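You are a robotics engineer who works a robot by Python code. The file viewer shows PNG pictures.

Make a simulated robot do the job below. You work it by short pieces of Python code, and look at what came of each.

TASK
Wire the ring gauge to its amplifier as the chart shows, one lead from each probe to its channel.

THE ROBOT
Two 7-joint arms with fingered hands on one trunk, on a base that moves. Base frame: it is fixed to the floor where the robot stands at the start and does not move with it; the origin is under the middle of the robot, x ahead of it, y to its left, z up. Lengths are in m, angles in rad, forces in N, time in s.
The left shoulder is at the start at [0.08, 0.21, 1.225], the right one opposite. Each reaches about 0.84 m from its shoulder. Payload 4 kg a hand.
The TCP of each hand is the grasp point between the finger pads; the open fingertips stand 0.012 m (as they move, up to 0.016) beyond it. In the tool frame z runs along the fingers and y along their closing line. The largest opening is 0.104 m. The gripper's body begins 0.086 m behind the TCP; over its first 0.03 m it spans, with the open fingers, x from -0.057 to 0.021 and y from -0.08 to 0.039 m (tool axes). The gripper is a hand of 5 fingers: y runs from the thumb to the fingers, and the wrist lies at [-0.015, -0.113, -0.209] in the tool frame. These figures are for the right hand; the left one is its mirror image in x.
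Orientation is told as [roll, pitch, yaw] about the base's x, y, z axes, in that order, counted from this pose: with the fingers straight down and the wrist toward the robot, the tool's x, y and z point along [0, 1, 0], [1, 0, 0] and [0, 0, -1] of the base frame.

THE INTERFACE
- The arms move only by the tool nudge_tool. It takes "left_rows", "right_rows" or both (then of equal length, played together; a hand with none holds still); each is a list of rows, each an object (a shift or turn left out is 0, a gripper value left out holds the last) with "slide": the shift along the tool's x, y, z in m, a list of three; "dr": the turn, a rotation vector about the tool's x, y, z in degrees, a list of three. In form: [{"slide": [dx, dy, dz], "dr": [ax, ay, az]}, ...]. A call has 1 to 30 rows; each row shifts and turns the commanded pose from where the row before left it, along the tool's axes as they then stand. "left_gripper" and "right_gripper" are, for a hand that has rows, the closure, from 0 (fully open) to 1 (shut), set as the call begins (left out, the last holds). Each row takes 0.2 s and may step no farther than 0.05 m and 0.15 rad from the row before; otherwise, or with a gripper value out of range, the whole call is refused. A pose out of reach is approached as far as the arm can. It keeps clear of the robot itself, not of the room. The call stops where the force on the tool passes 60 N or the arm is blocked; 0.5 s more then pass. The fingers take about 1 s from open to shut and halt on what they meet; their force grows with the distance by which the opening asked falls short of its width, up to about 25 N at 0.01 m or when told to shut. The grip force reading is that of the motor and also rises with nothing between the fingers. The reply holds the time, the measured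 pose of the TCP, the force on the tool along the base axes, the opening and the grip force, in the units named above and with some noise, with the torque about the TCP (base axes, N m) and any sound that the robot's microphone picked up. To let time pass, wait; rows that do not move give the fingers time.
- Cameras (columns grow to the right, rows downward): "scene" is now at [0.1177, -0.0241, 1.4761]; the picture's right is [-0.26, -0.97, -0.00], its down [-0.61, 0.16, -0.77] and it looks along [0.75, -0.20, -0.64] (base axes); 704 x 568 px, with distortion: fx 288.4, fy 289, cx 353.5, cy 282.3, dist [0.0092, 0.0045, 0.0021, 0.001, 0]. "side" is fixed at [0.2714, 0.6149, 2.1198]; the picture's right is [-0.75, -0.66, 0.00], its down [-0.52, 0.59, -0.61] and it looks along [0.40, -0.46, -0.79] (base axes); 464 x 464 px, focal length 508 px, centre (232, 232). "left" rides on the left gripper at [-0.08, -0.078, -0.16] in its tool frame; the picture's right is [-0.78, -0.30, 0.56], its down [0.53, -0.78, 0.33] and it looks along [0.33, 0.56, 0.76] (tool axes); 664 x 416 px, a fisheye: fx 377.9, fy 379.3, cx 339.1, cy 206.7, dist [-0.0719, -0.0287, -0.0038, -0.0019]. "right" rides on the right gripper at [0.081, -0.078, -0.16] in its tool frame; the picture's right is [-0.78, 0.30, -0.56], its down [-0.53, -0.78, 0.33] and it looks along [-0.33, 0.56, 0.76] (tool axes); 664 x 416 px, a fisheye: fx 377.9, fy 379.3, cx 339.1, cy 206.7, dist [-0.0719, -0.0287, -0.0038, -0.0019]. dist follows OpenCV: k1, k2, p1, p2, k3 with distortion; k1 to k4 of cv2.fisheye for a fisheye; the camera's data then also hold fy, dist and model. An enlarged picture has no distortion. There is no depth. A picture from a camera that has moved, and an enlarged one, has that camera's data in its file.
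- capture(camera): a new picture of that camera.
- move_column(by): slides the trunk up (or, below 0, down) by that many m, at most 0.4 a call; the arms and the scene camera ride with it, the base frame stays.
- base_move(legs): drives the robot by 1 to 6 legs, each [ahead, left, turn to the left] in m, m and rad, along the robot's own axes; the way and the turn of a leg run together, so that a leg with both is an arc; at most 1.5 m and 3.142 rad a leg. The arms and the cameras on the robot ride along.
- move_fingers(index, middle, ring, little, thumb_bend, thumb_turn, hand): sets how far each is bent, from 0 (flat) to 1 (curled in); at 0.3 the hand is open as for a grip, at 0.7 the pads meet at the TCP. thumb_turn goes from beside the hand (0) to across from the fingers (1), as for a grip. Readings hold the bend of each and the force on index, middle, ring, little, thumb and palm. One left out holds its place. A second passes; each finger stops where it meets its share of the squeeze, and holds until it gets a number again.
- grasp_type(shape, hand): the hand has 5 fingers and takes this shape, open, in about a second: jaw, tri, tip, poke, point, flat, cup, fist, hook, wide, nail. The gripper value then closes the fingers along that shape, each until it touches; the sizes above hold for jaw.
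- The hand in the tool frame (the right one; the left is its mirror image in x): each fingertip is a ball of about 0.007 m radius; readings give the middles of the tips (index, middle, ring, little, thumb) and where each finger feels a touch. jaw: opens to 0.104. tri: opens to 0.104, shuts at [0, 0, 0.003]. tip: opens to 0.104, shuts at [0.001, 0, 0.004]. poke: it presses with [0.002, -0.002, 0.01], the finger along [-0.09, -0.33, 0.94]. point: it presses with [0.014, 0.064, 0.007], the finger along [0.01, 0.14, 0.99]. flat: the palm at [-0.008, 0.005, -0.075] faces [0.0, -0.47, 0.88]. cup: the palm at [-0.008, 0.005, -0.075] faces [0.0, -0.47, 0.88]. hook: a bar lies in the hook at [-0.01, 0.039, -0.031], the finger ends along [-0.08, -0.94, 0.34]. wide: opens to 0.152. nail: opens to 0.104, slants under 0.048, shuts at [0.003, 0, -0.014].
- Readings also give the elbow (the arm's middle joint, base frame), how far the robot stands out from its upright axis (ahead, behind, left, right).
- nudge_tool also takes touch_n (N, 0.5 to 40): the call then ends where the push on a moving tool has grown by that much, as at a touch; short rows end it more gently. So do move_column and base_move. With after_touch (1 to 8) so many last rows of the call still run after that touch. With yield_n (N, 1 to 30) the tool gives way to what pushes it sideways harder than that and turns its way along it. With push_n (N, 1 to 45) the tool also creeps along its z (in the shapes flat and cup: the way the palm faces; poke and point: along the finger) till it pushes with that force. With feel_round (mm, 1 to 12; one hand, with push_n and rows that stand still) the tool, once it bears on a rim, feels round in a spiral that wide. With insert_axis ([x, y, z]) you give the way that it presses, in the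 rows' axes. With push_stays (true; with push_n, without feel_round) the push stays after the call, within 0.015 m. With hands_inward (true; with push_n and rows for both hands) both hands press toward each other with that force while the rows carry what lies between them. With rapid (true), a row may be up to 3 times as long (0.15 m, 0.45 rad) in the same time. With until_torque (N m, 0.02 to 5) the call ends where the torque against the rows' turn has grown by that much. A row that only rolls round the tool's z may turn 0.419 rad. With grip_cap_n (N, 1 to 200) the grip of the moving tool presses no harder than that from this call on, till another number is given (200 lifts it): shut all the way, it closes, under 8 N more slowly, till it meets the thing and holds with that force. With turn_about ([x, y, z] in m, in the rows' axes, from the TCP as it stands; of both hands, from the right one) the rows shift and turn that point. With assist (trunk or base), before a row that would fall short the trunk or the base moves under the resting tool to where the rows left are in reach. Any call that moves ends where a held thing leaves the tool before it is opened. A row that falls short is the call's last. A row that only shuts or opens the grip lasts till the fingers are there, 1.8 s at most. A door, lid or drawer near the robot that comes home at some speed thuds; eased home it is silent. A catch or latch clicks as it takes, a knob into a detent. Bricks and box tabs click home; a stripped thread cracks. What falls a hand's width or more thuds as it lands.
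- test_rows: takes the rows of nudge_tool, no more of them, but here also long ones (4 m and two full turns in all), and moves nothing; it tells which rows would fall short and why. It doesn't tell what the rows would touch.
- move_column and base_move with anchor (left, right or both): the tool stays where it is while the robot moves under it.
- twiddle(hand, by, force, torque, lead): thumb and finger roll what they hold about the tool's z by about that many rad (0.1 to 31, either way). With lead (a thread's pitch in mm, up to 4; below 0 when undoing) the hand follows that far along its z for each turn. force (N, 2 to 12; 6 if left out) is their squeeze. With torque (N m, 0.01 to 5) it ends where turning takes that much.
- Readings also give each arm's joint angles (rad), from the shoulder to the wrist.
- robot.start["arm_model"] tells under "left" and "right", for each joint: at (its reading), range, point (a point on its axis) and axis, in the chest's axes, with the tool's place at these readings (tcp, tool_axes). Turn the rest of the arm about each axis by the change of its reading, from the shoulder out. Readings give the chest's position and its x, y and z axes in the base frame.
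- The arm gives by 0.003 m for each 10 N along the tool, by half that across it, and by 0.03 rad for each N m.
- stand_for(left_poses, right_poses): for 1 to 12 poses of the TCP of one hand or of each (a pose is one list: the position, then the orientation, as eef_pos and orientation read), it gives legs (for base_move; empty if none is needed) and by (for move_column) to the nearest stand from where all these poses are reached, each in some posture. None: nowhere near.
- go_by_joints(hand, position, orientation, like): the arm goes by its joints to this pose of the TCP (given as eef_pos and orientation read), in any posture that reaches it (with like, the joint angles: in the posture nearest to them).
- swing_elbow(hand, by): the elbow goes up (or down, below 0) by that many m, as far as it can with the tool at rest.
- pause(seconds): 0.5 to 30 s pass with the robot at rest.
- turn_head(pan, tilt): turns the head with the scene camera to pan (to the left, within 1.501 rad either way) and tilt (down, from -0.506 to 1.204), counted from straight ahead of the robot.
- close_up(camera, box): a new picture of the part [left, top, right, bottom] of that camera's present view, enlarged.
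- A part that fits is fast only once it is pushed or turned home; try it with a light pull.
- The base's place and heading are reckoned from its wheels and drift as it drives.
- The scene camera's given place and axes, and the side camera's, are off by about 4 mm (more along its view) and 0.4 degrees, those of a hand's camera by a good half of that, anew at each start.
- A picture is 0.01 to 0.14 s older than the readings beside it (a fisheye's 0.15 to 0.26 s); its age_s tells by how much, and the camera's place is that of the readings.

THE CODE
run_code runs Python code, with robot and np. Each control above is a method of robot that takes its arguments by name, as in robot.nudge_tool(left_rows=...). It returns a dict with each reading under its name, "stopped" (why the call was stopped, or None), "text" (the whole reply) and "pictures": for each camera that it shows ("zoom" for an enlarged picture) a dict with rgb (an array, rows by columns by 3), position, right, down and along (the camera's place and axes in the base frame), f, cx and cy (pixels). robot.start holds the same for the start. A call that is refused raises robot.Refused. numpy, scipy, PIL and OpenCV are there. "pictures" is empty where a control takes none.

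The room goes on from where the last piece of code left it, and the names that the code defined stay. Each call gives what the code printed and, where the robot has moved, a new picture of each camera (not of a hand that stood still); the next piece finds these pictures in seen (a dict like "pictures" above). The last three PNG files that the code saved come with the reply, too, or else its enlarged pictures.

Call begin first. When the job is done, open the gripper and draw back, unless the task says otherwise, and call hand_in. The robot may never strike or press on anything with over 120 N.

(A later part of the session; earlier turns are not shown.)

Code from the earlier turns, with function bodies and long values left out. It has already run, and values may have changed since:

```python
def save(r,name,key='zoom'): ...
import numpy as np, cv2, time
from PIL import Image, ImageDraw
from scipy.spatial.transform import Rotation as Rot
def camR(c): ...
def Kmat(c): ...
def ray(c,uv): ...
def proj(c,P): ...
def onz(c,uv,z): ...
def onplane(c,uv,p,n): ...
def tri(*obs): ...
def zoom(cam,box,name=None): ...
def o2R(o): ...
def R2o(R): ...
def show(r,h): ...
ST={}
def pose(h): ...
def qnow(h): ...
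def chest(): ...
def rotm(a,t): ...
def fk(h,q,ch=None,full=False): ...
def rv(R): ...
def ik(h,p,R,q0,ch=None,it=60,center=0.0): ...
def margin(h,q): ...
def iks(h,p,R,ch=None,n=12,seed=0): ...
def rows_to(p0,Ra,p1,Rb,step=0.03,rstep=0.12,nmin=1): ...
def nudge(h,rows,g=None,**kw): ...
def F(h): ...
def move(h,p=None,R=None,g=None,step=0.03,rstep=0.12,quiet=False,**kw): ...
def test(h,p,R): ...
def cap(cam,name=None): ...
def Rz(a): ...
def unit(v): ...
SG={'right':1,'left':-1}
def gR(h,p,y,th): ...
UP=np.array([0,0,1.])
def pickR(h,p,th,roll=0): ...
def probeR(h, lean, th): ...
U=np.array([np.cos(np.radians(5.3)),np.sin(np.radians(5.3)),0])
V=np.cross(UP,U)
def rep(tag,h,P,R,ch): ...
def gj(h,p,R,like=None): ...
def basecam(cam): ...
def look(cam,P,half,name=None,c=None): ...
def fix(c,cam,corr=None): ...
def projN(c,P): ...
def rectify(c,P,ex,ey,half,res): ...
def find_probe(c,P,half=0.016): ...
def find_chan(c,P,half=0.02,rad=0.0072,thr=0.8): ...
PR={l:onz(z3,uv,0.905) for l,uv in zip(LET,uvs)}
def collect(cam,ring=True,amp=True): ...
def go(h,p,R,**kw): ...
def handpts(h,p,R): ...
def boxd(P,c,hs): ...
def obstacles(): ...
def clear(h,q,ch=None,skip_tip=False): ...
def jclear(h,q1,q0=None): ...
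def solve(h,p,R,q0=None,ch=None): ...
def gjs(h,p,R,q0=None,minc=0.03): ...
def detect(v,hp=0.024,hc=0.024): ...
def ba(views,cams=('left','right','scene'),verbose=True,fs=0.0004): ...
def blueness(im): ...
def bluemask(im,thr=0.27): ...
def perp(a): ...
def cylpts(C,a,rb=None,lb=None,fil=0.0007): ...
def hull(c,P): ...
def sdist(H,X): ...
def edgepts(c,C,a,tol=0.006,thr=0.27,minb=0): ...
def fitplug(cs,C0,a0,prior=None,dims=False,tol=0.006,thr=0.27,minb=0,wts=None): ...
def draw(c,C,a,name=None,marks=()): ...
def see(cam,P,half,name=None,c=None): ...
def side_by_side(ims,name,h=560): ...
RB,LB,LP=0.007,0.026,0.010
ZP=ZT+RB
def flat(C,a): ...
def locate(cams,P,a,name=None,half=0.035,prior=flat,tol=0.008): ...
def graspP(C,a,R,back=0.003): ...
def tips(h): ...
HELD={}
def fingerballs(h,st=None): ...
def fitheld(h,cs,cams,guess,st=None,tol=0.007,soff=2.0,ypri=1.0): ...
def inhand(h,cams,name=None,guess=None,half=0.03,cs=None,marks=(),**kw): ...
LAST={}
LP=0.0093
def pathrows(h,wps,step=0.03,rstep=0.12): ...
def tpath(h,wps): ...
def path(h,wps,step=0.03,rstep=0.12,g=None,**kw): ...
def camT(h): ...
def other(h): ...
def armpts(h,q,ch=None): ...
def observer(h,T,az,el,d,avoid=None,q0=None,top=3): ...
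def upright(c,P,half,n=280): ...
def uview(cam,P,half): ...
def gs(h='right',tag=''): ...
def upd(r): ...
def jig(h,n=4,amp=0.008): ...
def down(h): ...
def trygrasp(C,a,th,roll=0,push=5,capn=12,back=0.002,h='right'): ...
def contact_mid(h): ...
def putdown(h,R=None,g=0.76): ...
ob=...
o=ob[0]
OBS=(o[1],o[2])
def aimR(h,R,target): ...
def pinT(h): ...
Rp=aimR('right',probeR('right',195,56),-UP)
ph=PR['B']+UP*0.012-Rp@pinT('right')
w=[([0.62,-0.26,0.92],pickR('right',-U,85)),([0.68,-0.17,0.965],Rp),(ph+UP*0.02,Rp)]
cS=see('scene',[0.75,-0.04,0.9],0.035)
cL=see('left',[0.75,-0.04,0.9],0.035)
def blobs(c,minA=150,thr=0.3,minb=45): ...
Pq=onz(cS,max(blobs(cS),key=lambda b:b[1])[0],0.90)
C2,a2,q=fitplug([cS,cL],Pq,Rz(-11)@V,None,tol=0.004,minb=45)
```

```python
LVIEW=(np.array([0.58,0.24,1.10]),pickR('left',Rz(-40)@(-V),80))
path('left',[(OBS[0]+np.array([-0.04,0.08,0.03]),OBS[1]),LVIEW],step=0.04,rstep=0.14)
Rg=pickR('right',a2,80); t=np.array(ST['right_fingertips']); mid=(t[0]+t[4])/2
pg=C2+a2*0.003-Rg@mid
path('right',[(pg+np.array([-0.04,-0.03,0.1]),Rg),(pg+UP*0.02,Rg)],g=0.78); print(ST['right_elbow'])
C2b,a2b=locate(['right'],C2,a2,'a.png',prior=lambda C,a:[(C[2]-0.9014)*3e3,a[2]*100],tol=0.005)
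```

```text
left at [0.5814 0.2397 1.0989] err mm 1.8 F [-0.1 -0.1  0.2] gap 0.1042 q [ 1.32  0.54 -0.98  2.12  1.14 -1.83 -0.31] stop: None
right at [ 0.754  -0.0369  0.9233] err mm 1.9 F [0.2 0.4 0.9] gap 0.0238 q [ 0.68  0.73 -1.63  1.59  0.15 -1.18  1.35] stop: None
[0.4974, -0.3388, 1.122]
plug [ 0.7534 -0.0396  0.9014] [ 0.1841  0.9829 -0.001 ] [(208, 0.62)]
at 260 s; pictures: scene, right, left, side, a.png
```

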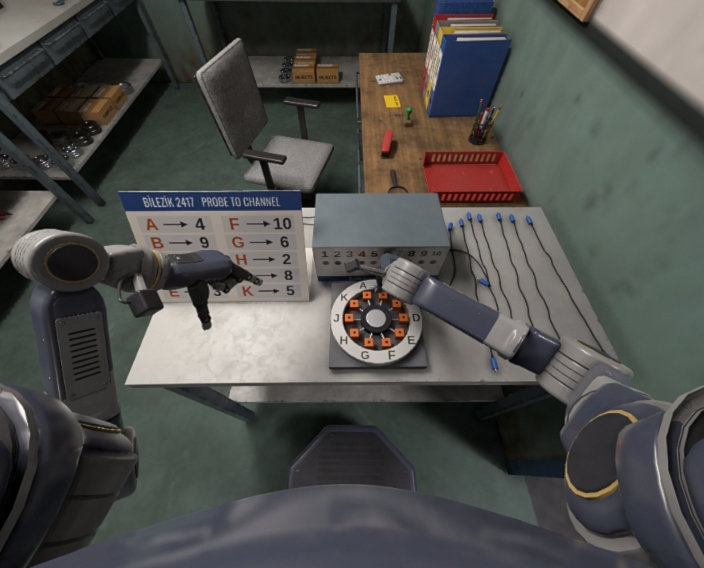

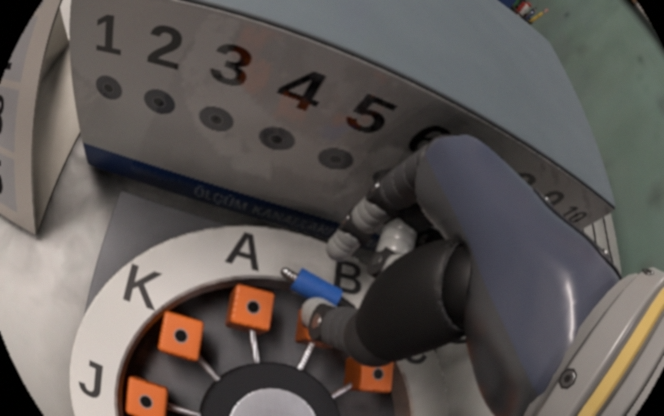

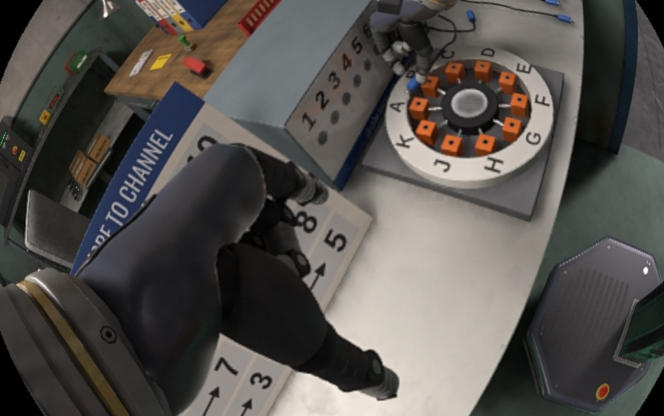

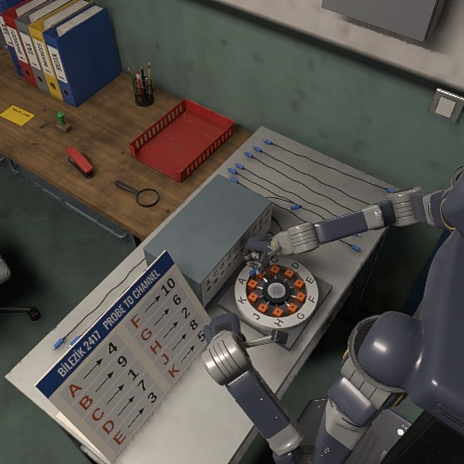

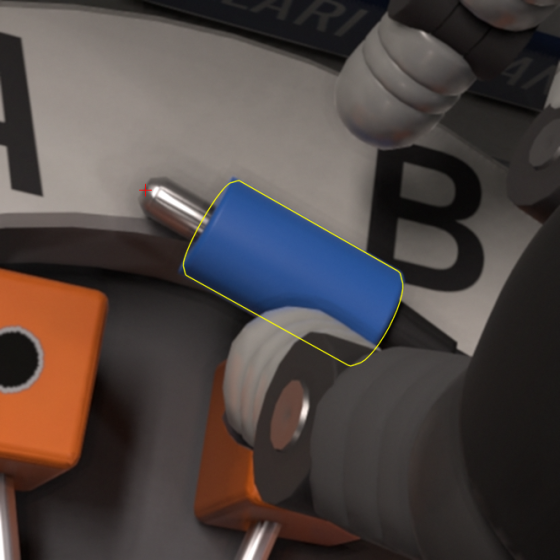

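```python
Rg=pickR('right',a2b,80,-3); pg=C2b+a2b*0.004-Rg@mid
move('right',pg+UP*0.007,Rg,quiet=True)
move('right',pg-UP*0.002,Rg,step=0.002,touch_n=2.0,quiet=True); print(tips('right')); gs()
nudge('right',[{}]*4,g=1.0,grip_cap_n=5); gs(tag='shut'); print(F('right'))
d135=Rz(140)@np.array([1.,0,0]); Rs=pickR('right',d135,85)
p,R=pose('right')
path('right',[(p+UP*0.02,R),([0.70,-0.16,0.925],R),([0.655,-0.215,0.90],Rs),([0.655,-0.22,0.872],Rs)],step=0.025,rstep=0.14); gs()
if ST['right_finger_gap']>0.004:
    move('right',pose('right')[0]-UP*0.015,step=0.003,touch_n=1.5,quiet=True); nudge('right',[{}]*2,g=0.78); move('right',pose('right')[0]+UP*0.04,quiet=True)
```

```text
right at [ 0.7559 -0.0375  0.9052] err mm 3.2 deg 0.2 F [ 0.6 -0.1  1.4] stop: stopped in row 6 (right hand): the force on the tool changed by as much as was asked; the commanded pose now lies on the row's line, as far along as the tool got
(array([ 0.7742, -0.0412,  0.9023]), array([ 0.7372, -0.0341,  0.902 ]))
 gap 0.0202 f [1.5, 0.1, 0.0, 0.0, 0.2, 0.0] tips [-0.001   0.0185  0.0037] [-0.0004 -0.0192  0.0022] touch [[-0.0051, 0.0195, 0.0125], None, None, None, None] stopped in row 6 (right hand): the force on the tool changed by as much as was asked; the commanded pose now lies on the row's line, as far along as the tool got
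shut gap 0.0064 f [7.8, 0.1, 0.0, 0.0, 6.0, 0.0] tips [0.0008 0.0111 0.0048] [ 0.0006 -0.0143  0.003 ] touch [[-0.0013, 0.0083, 0.0067], None, None, None, [0.0002, -0.0079, 0.0035]] 
[0.4 0.5 3.4]
right at [ 0.6549 -0.2204  0.8704] err mm 1.7 F [-0.7  0.2  0.1] gap 0.0095 q [ 1.06  1.44 -2.56  1.58  0.14  0.12  1.18] stop: None
 gap 0.0095 f [3.4, 0.0, 0.0, 0.0, 3.3, 0.1] tips [0.0011 0.0108 0.0038] [ 0.0024 -0.013   0.0032] touch [[0.0015, 0.0061, 0.0034], None, None, None, [0.0012, -0.0075, 0.0029]] 
right at [ 0.6565 -0.2198  0.8624] err mm 7.2 deg 0.0 F [ 0.1 -0.6 -0.1] stop: stopped in row 5 (right hand): the force on the tool changed by as much as was asked; the commanded pose now lies on the row's line, as far along as the tool got
at 273 s; pictures: scene, right, side
```

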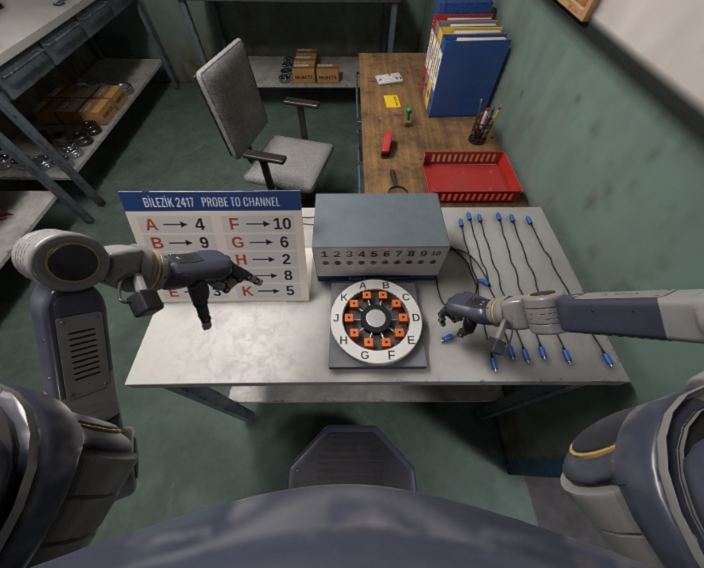

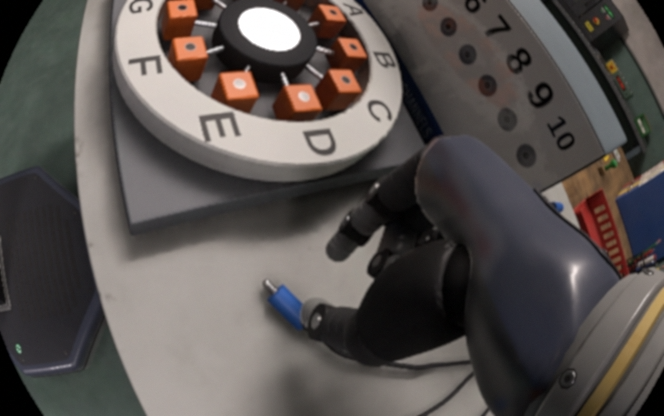

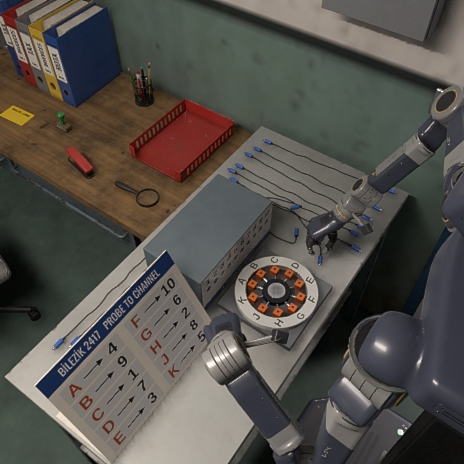

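```python
print(ST['stands out'],ST['right_elbow'])
def findplug(cam,P,r=0.05,z=None):
    c=see(cam,P,r); z=ZP if z is None else z; out=[]
    mm=c['f']/((np.array(P)-c['position'])@c['along'])
    m=bluemask(c['rgb'],0.3)&(c['rgb'][...,2]>35).astype(np.uint8); k,lab,st,cen=cv2.connectedComponentsWithStats(m)
    for i in range(1,k):
        if st[i,4]<(0.009*mm)**2: continue
        ys,xs=np.nonzero(lab==i); s=max(1,len(xs)//150); W=np.array([onz(c,u,z) for u in np.c_[xs,ys][::s]])
        C=W.mean(0); ax=np.linalg.svd(W-C)[2][0]; out.append((C,ax))
    return sorted(out,key=lambda o:np.linalg.norm(o[0]-P)),c
fl,c=findplug('scene',[0.65,-0.215,ZP]); C2,a2=fl[0]; a2=a2*np.sign(a2@d135)
C2,a2,q=fitplug([c],C2,a2,flat,tol=0.004); print(C2,a2,q)
move('right',pose('right')[0]+UP*0.05,quiet=True)
upd(robot.grasp_type(shape='nail',hand='right')); nudge('right',[{}]*2,g=0.78); gs()
t=np.array(ST['right_fingertips']); mid=(t[0]+t[4])/2
Rg=pickR('right',a2,60); pg=C2-a2*0.002-Rg@mid
gjs('right',pg+UP*0.07,Rg,np.array([0.8,0.6,-1.2,1.2,1.0,-1.4,-0.5]))
move('right',pg+UP*0.015,Rg)
C2,a2=locate(['right'],C2,a2,'a.png')
```

```text
[0.461, 0.27, 0.425, 0.549] [0.4994, -0.4675, 1.3543]
[ 0.6455 -0.2267  0.8575] [-0.507   0.8619 -0.0006] [(206, 0.67)]
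 gap 0.0229 f [0.0, 0.0, 0.0, 0.1, 0.0, 0.1] tips [ 0.0014  0.0181 -0.0142] [ 0.002  -0.0191 -0.015 ] touch None 
plan [ 1.07  0.15 -0.48  1.51  0.88 -1.66 -0.79] e 0.0000 clear (-0.002, 'amp', 0)
NOT MOVED
right at [ 0.6452 -0.2241  0.8591] err mm 1.5 deg 0.3 F [-0.4 -0.6 -0.2] stop: None
plug [ 0.6474 -0.2285  0.8575] [-0.4998  0.8662  0.0006] [(170, 0.77)]
at 279 s; pictures: scene, right, side, a.png
```

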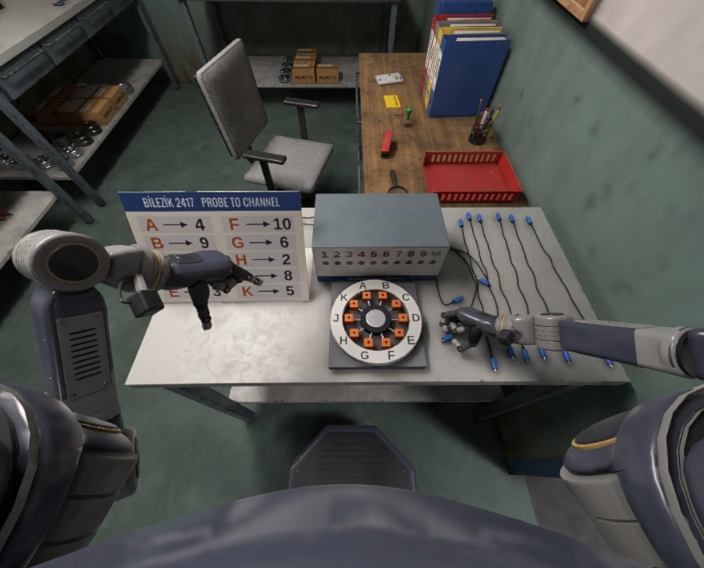

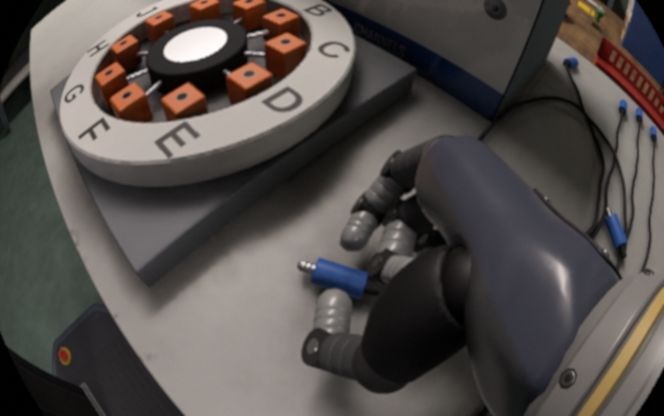

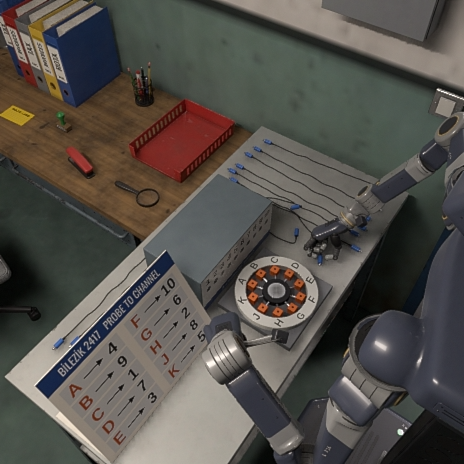

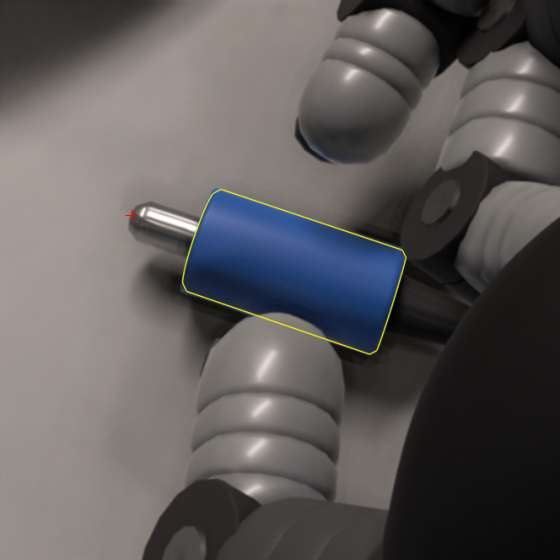

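```python
print(qnow('right'),ST['right_elbow'],ST['stands out'])
pg=C2-a2*0.002-Rg@mid
move('right',pg+UP*0.007,Rg,quiet=True)
move('right',pg-UP*0.004,Rg,step=0.002,touch_n=2.5,quiet=True); print(tips('right')); gs(tag='touch')
nudge('right',[{}]*6,g=1.0,grip_cap_n=5,push_n=3,insert_axis=down('right')); print(tips('right'),F('right')); gs(tag='shut')
ims=[see('right',C2,0.03)['rgb']]
p,R=pose('right'); move('right',p+UP*0.012,step=0.004,quiet=True); gs(tag='lift')
ims.append(see('right',C2+UP*0.012,0.03)['rgb'])
nudge('right',[{}]*3,g=1.0,grip_cap_n=15); gs(tag=15)
for k in range(3): jig('right',6,0.01); gs(tag='jig')
ims.append(see('right',C2+UP*0.012,0.03)['rgb']); side_by_side(ims,'a.png')
side_by_side([uview('left',C2+UP*0.02,0.05),uview('scene',C2+UP*0.02,0.05)],'b.png')
```

```text
[ 1.154  1.309 -2.555  1.337  0.133  0.466  1.574] [0.4696, -0.4749, 1.2839] [0.452, 0.27, 0.424, 0.546]
right at [ 0.6459 -0.2256  0.8449] err mm 5.0 deg 0.4 F [-0.2  0.2  0.1] stop: stopped in row 6 (right hand): the force on the tool changed by as much as was asked; the commanded pose now lies on the row's line, as far along as the tool got
(array([ 0.6646, -0.219 ,  0.8583]), array([ 0.6323, -0.2403,  0.8588]))
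touch gap 0.0225 f [0.0, 0.0, 0.0, 0.1, 0.5, 0.1] tips [ 0.0033  0.0195 -0.0134] [ 0.002  -0.0191 -0.015 ] touch [None, None, None, None, [-0.0018, -0.0222, -0.0069]] stopped in row 6 (right hand): the force on the tool changed by as much as was asked; the commanded pose now lies on the row's line, as far along as the tool got
(array([ 0.6553, -0.2218,  0.8575]), array([ 0.6355, -0.2362,  0.8576])) [ 0.6 -1.2  4.9]
shut gap 0.0082 f [9.4, 0.1, 0.1, 0.0, 8.2, 0.0] tips [ 0.0044  0.0104 -0.0141] [ 0.0025 -0.014  -0.0153] touch [[0.0025, 0.0082, -0.0126], None, None, None, [0.0031, -0.009, -0.0138]] 
lift gap 0.007 f [4.2, 0.0, 0.1, 0.1, 4.2, 0.1] tips [ 0.0024  0.0115 -0.0126] [ 0.0025 -0.014  -0.0153] touch [[0.0034, 0.0059, -0.0134], None, None, None, [0.0032, -0.0081, -0.0145]] 
15 gap 0.0072 f [7.9, 0.0, 0.0, 0.0, 7.9, 0.1] tips [ 0.0032  0.0101 -0.013 ] [ 0.0025 -0.014  -0.0153] touch [[0.0037, 0.0048, -0.0129], None, None, None, [0.0035, -0.0072, -0.0145]] 
jig gap 0.0072 f [8.0, 0.0, 0.1, 0.0, 8.0, 0.0] tips [ 0.0032  0.0101 -0.013 ] [ 0.0025 -0.014  -0.0153] touch [[0.0033, 0.0048, -0.0135], None, None, None, [0.0033, -0.0081, -0.0155]] 
jig gap 0.0072 f [7.9, 0.0, 0.0, 0.1, 8.1, 0.1] tips [ 0.0032  0.0101 -0.013 ] [ 0.0025 -0.014  -0.0153] touch [[0.0035, 0.0056, -0.0135], None, None, None, [0.0035, -0.009, -0.0153]] 
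jig gap 0.0072 f [7.9, 0.1, 0.0, 0.1, 7.8, 0.0] tips [ 0.0032  0.0101 -0.013 ] [ 0.0025 -0.014  -0.0153] touch [[0.0031, 0.005, -0.0135], None, None, None, [0.0026, -0.0083, -0.0147]]
at 307 s; pictures: scene, right, side, a.png, b.png
```

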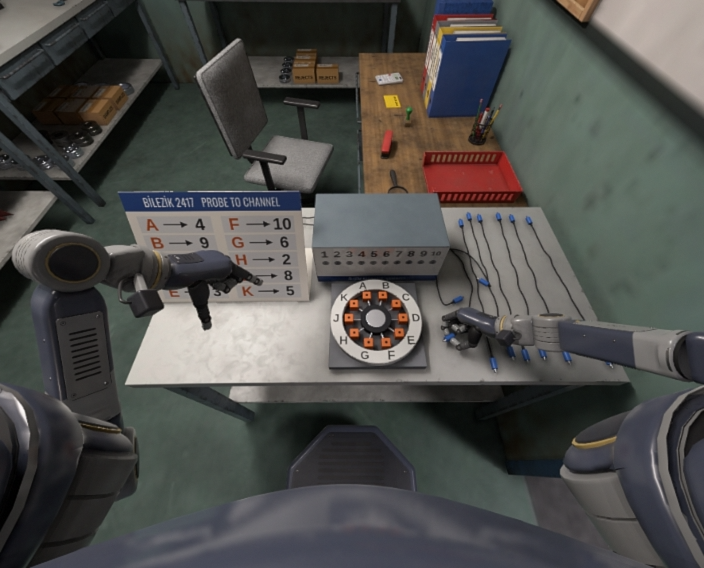

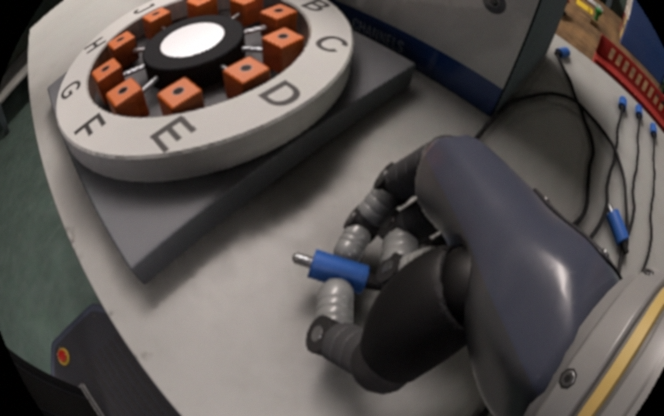

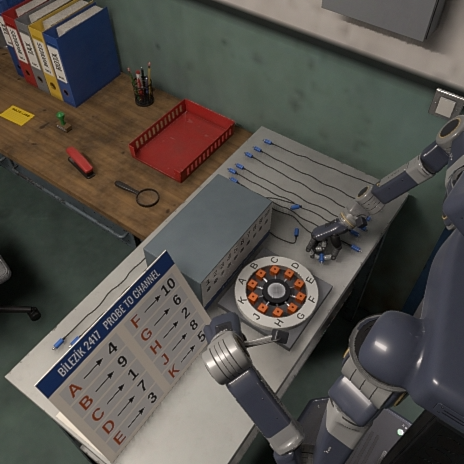

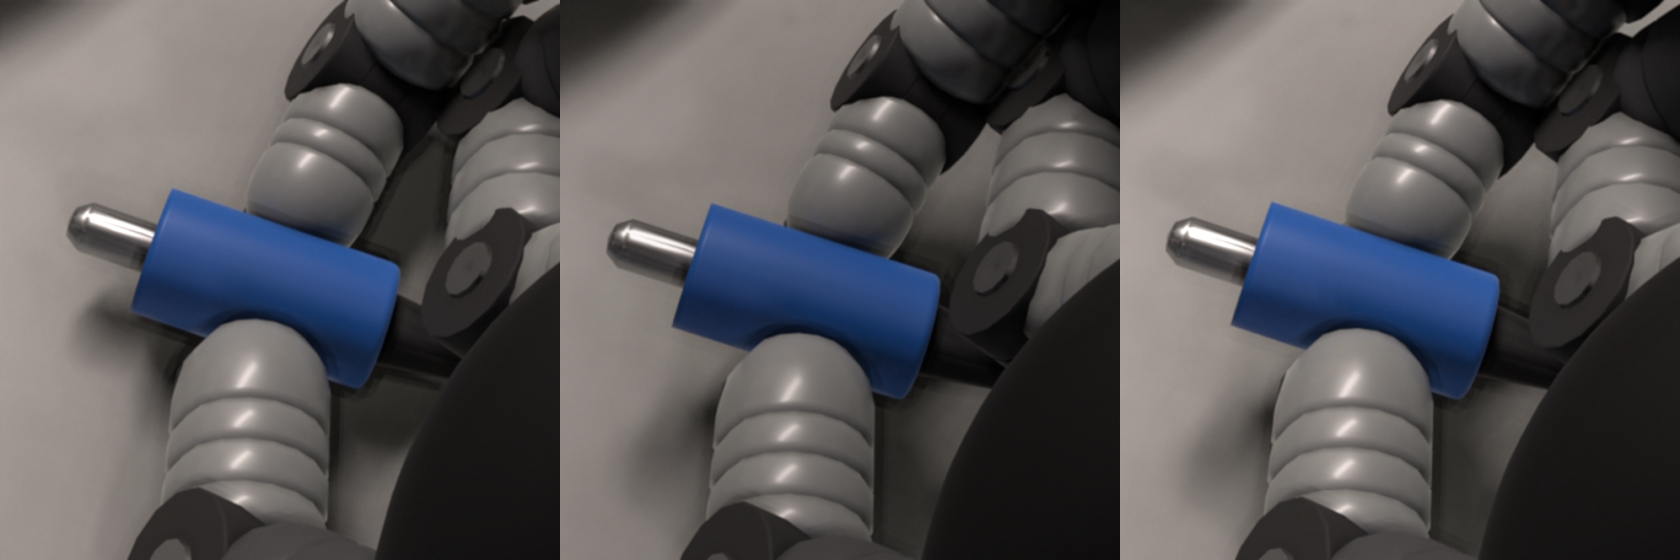

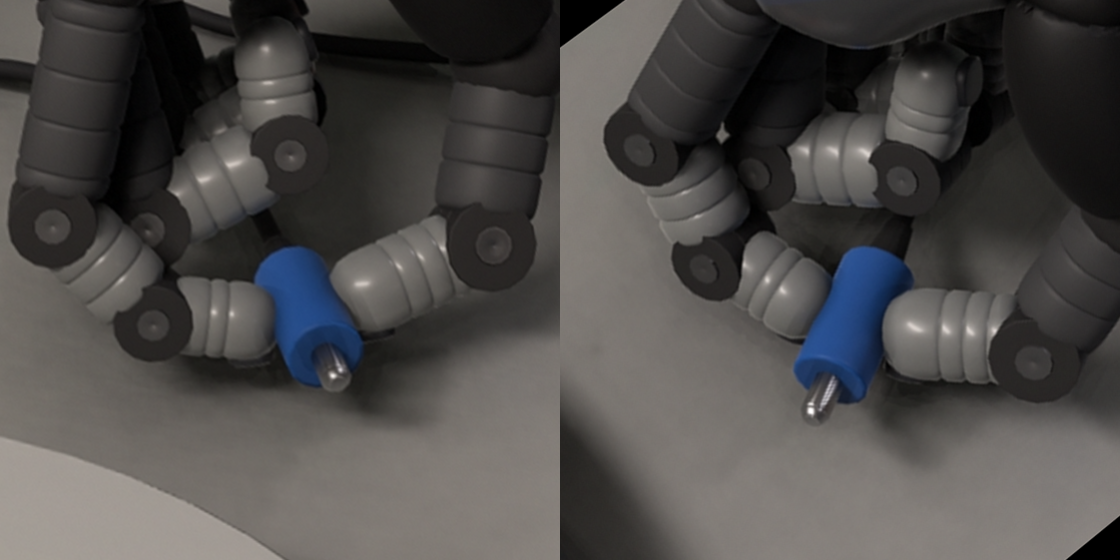

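```python
src12=r'''
def fingerballs(h,st=None):
    st=st or ST; p=np.array(st[h+'_eef_pos']); R=o2R(st[h+'_orientation']); t=np.array(st[h+'_fingertips']); B=[]
    nail=st[h+'_shape']=='nail'
    di=np.array([0,0.026,-0.003]) if nail else np.array([0.001*SG[h],0.014,-0.026]); dt=np.array([0,-0.028,-0.006]) if nail else np.array([0,-0.017,-0.02])
    for k in np.linspace(0,1,5):
        B.append((p+R@(t[0]+k*di),0.0083+0.001*k)); B.append((p+R@(t[4]+k*dt),0.0095+0.002*k))
    return B
class Stop(Exception): pass
def must(r):
    if r is None or r.get('stopped'): raise Stop(None if r is None else r['stopped'])
    return r
def guessheld(h,th,back=0.002):
    t=np.array(ST[h+'_fingertips']); mid=(t[0]+t[4])/2; at=np.array([SG[h]*np.sin(np.radians(th)),0,np.cos(np.radians(th))]); HELD[h]=(mid+at*back,at)
'''
open('lib12.py','w').write(src12); exec(src12)
guessheld('right',60)
inhand('right',['right','left','scene'],'a.png')
nudge('right',[{}],g=1.0,grip_cap_n=12)
Rp=aimR('right',probeR('right',195,60),-UP)
ph=PR['B']+UP*0.012-Rp@pinT('right')
w=[([0.65,-0.22,0.91],Rg),([0.68,-0.17,0.965],Rp),(ph+UP*0.02,Rp)]
print(tpath('right',w))
```

```text
in hand [ 0.0054 -0.0021 -0.0126] [ 0.8947 -0.0388  0.445 ] theta 63.6 [(97, 0.99), (121, 0.64), (133, 0.74)] offs mm [array([0., 0., 0.]), array([-1.4, -1.4,  1.1]), array([-1. ,  0.4, -0.6])]
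every row is in reach
at 317 s; pictures: scene, side, a.png
```

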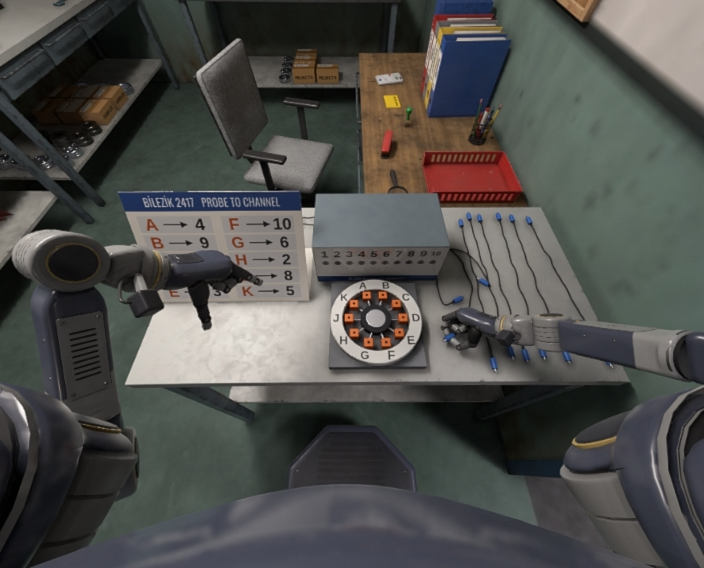

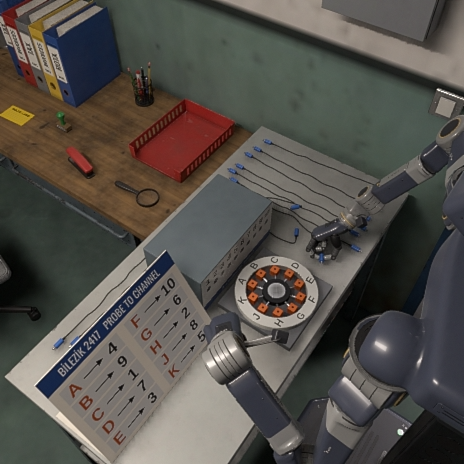

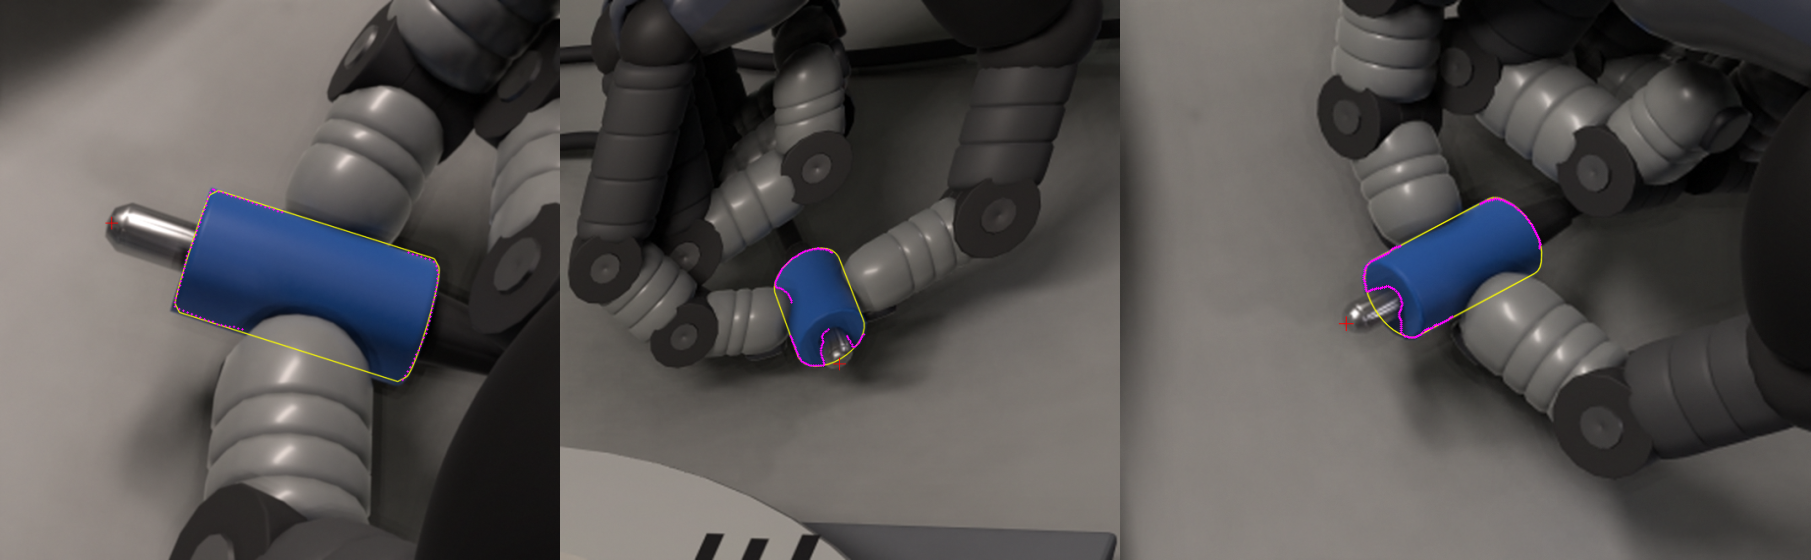

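```python
must(path('right',w,step=0.02,rstep=0.1)); gs(); print(ST['right_elbow'],clear('right',qnow('right')))
must(path('left',[(OBS[0]+np.array([-0.04,0.08,0.03]),OBS[1]),OBS],step=0.04,rstep=0.14)); gs()
inhand('right',['right','left'],'a.png',half=0.04,marks=[PR['B']])
```

```text
right at [ 0.752  -0.0445  0.9482] err mm 1.8 F [-0.8 -1.4 -0.6] gap 0.0066 q [ 1.23  0.78 -2.06  1.56 -0.81  0.17  0.22] stop: None
 gap 0.0066 f [7.6, 0.0, 0.0, 0.0, 7.7, 0.0] tips [ 0.0032  0.0101 -0.013 ] [ 0.0025 -0.014  -0.0153] touch [[0.0026, 0.0051, -0.0141], None, None, None, [0.0031, -0.0081, -0.0139]] 
[0.4121, -0.4161, 1.1397] (0.018, 'ring', 5)
left at [0.664  0.075  1.0749] err mm 1.0 F [ 0.4 -0.9  0.6] gap 0.1042 q [ 0.89  0.46 -0.99  1.42  1.9  -1.6  -2.29] stop: None
 gap 0.0066 f [7.6, 0.0, 0.1, 0.0, 7.8, 0.1] tips [ 0.0032  0.0101 -0.013 ] [ 0.0025 -0.014  -0.0153] touch [[0.0034, 0.005, -0.0125], None, None, None, [0.0028, -0.0075, -0.014]] 
in hand [ 0.0025 -0.0007 -0.012 ] [ 0.9107 -0.0634  0.4081] theta 65.9 [(136, 0.63), (35, 0.51)] offs mm [array([0., 0., 0.]), array([ 1.7,  0.9, -0.1])]
at 334 s; pictures: scene, right, left, side, a.png
```

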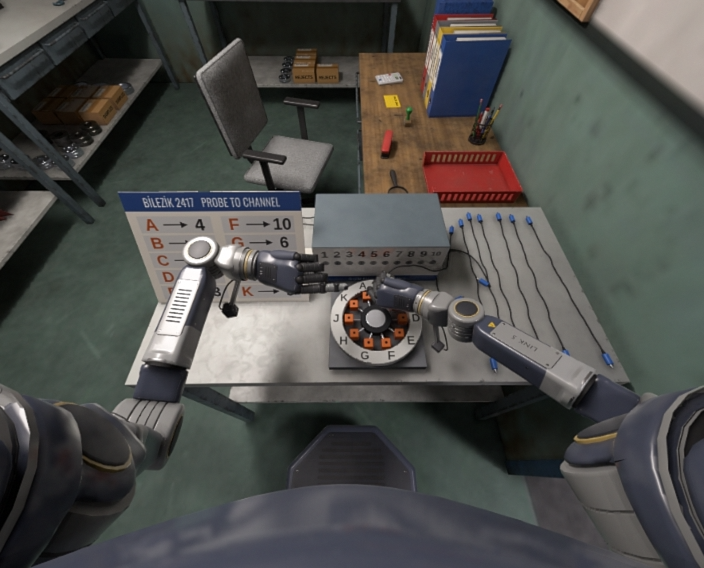

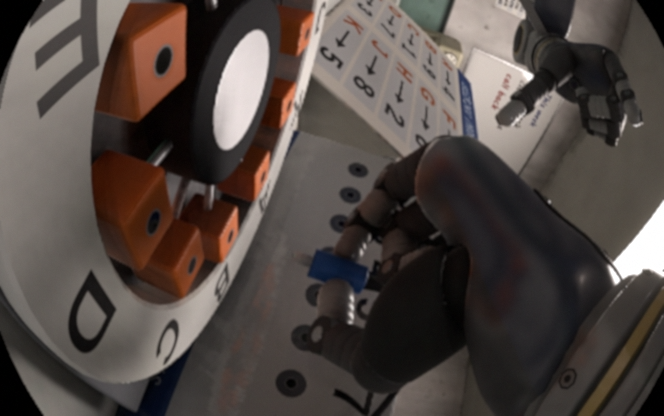

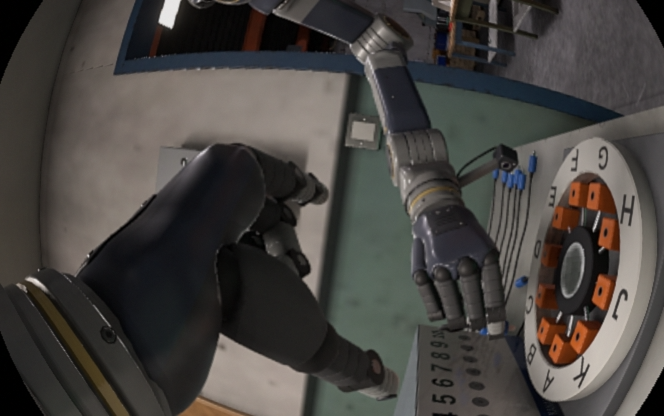

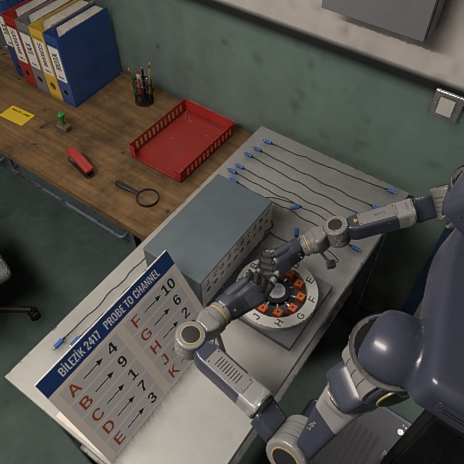

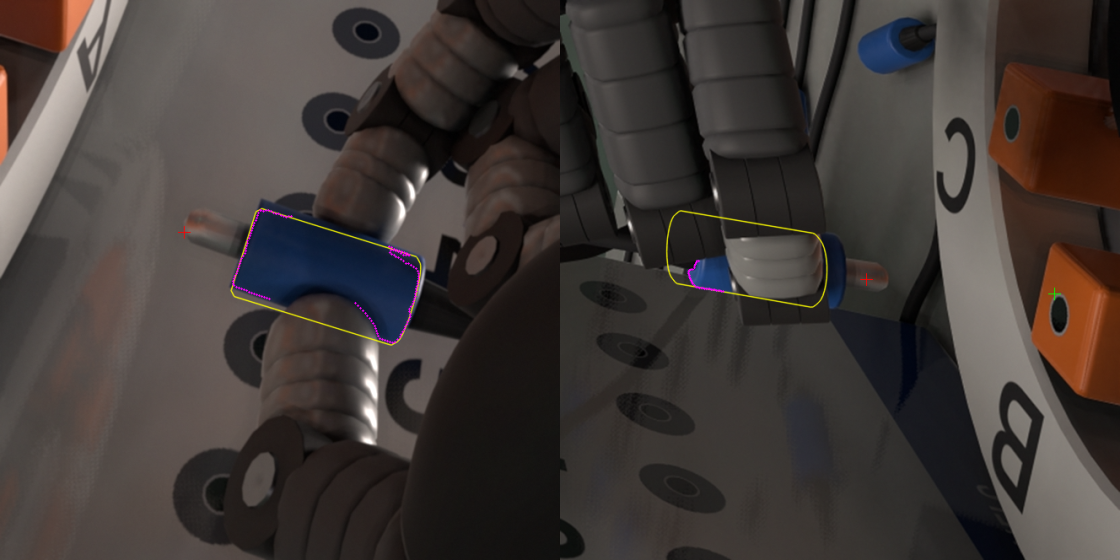

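```python
src13=r'''
def gridview(c,P,n,hw=0.016,lo=0.006,hi=0.034,res=0.00005,gain=True):
    # plane through P that holds the socket's outward normal n and faces the camera
    P=np.array(P); d=P-c['position']; e=unit(np.cross(d,n))
    im=rectify(c,P+n*(hi-lo)/2,e,-n,(hw,(hi+lo)/2),res)
    if gain:
        f=im.astype(np.float32)/255; im=(255*np.clip(f/np.percentile(f,99),0,1)**0.7).astype(np.uint8)
    im=np.ascontiguousarray(im); H,W=im.shape[:2]; k=0.001/res; y0=int(round(hi/res)); x0=W//2
    for x in range(-int(hw*1e3),int(hw*1e3)+1):
        X=int(round(x0+x*k)); L=16 if x%5==0 else 7
        cv2.line(im,(X,H-1),(X,H-1-L),(255,255,0),1); cv2.line(im,(X,0),(X,L),(255,255,0),1)
    for y in range(-int(lo*1e3),int(hi*1e3)+1):
        Y=int(round(y0-y*k)); cv2.line(im,(0,Y),(16 if y%5==0 else 7,Y),(255,255,0),1)
    for Y in range(0,H,8): im[Y:Y+2,x0]=(0,255,0)
    for X in range(0,W,8): im[y0,X:X+2]=(0,255,0)
    return im,e
def align_view(cams,P,n,name='a.png',**kw):
    ims=[];es=[];cs=[]
    for cam in cams:
        c=see(cam,np.array(P)+n*0.013,0.028); im,e=gridview(c,P,n,**kw); ims.append(im); es.append(e); cs.append(c)
    Image.fromarray(np.hstack(ims)).save(name); LAST.update(es=es,acs=cs,n=n,P=np.array(P)); print('panel width',ims[0].shape[1],'20 px/mm; e',es)
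def offset_from(px):
    # px: per camera (pin x - hole x) in pixels; returns pin - hole in the base frame
    A=np.array(LAST['es']+[LAST['n']]); return np.linalg.lstsq(A,np.r_[np.array(px)*0.00005,0],rcond=None)[0]
'''
open('lib13.py','w').write(src13); exec(src13)
HELD['right']=(np.array([0.0054,-0.0021,-0.0126]),unit([0.8947,-0.0388,0.445]))
move('right',PR['B']+UP*0.005-Rp@pinT('right'),Rp,step=0.01,touch_n=3)
align_view(['right','left'],PR['B'],UP)
```

```text
right at [ 0.7492 -0.044   0.9215] err mm 1.7 deg 0.3 F [0.  0.2 0. ] stop: None
panel width 641 20 px/mm; e [array([ 0.6313, -0.7755,  0.    ]), array([-0.9029, -0.4298,  0.    ])]
at 336 s; pictures: scene, right, side, a.png
```

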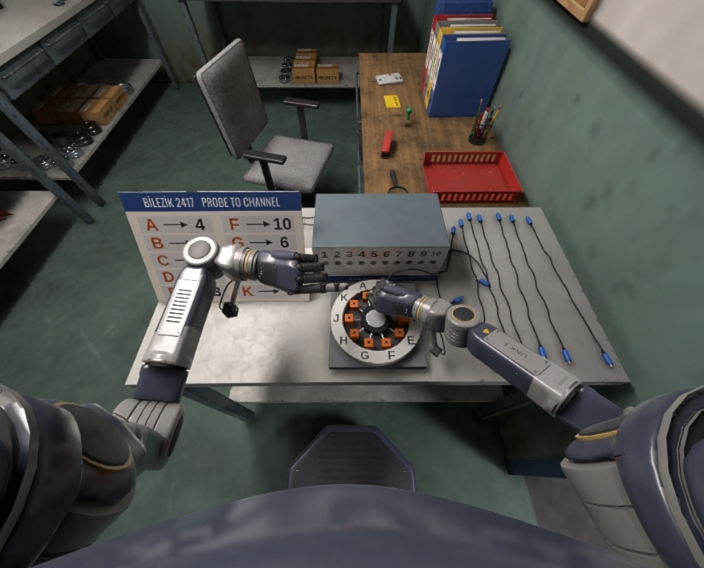

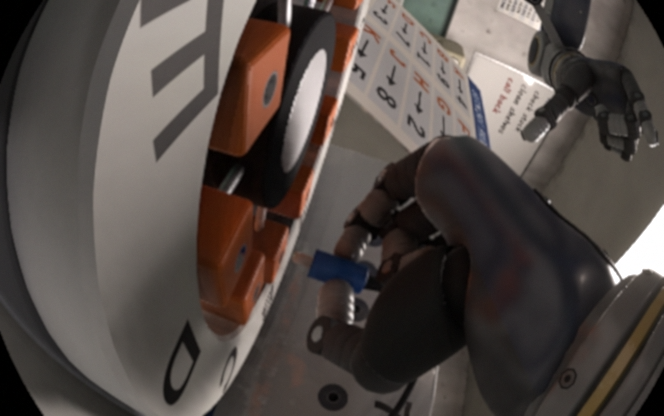

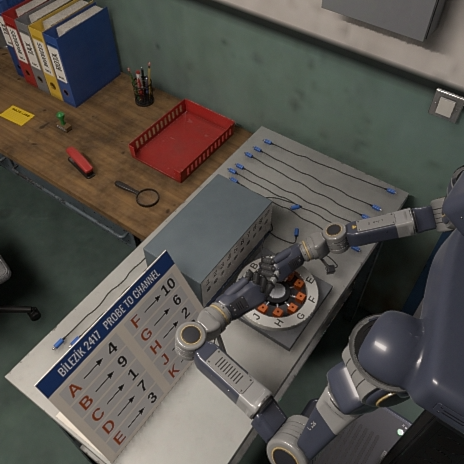

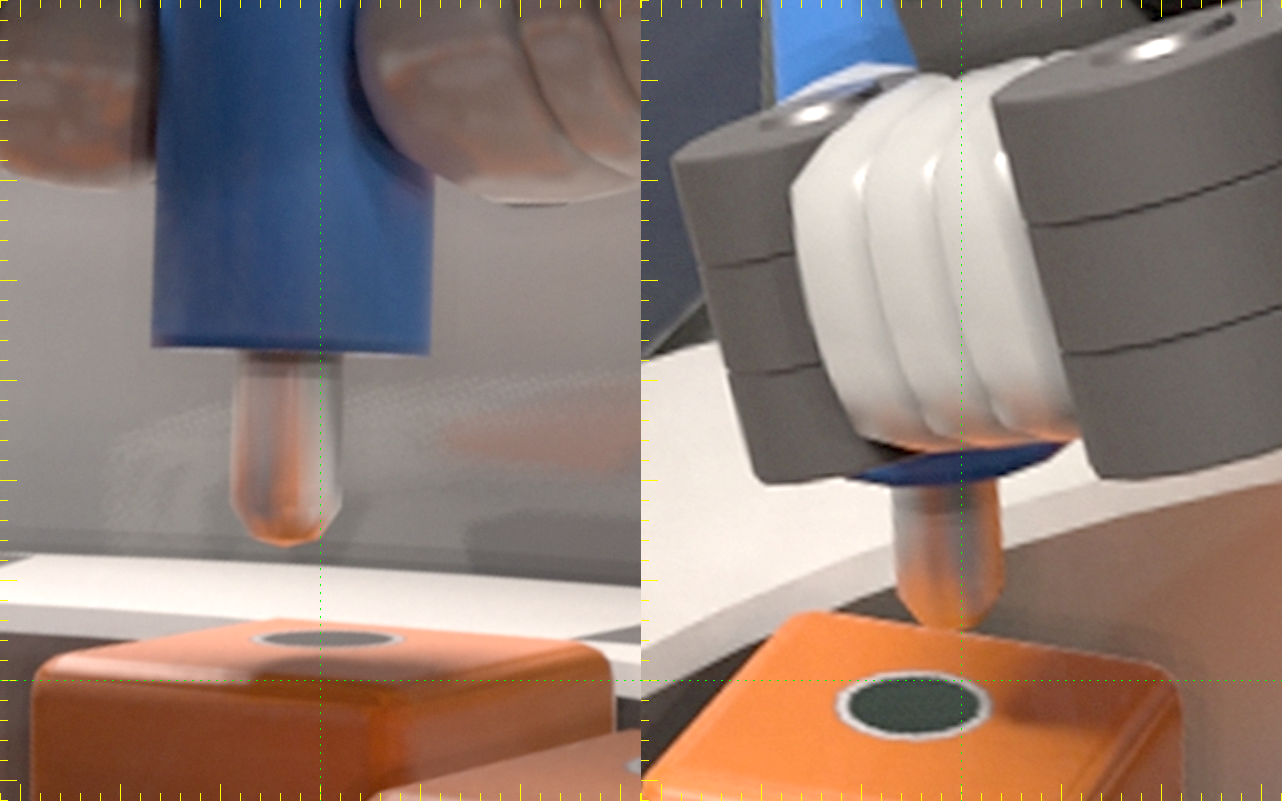

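```python
src14=r'''
def correct(h,px,tilt=(0,0),adv=0.0):
    # px: pin minus hole in pixels; tilt: degrees the pin points toward +e in each panel
    n=LAST['n']; off=offset_from(px); A=np.array(LAST['es']+[n]); tl=np.linalg.lstsq(A,np.r_[np.tan(np.radians(tilt)),0],rcond=None)[0]
    cur=unit(-n+tl); p,R=pose(h); pt=pinT(h); w=np.cross(cur,-n)
    Rn=Rot.from_rotvec(w).as_matrix()@R; pn=p+R@pt-off-n*adv-Rn@pt
    Ct,at=HELD[h]; atn=R.T@cur; HELD[h]=(pt-atn*(LB/2+LP),atn)
    print('offset mm',np.round(off*1e3,2),'tilt',np.round(np.degrees(tl),1))
    return move(h,pn,Rn,step=0.004,rstep=0.04)
'''
open('lib14.py','w').write(src14); exec(src14)
correct('right',[-42,36],(-1,3),0.002)
align_view(['right','left'],PR['B'],UP)
```

```text
offset mm [-2.37  0.78  0.  ] tilt [-2.8 -1.   0. ]
right at [ 0.7503 -0.0453  0.9198] err mm 0.4 deg 0.5 F [-0.6  0.5  0. ] stop: None
panel width 641 20 px/mm; e [array([ 0.6379, -0.7701,  0.    ]), array([-0.9017, -0.4324,  0.    ])]
at 337 s; pictures: scene, side, a.png
```

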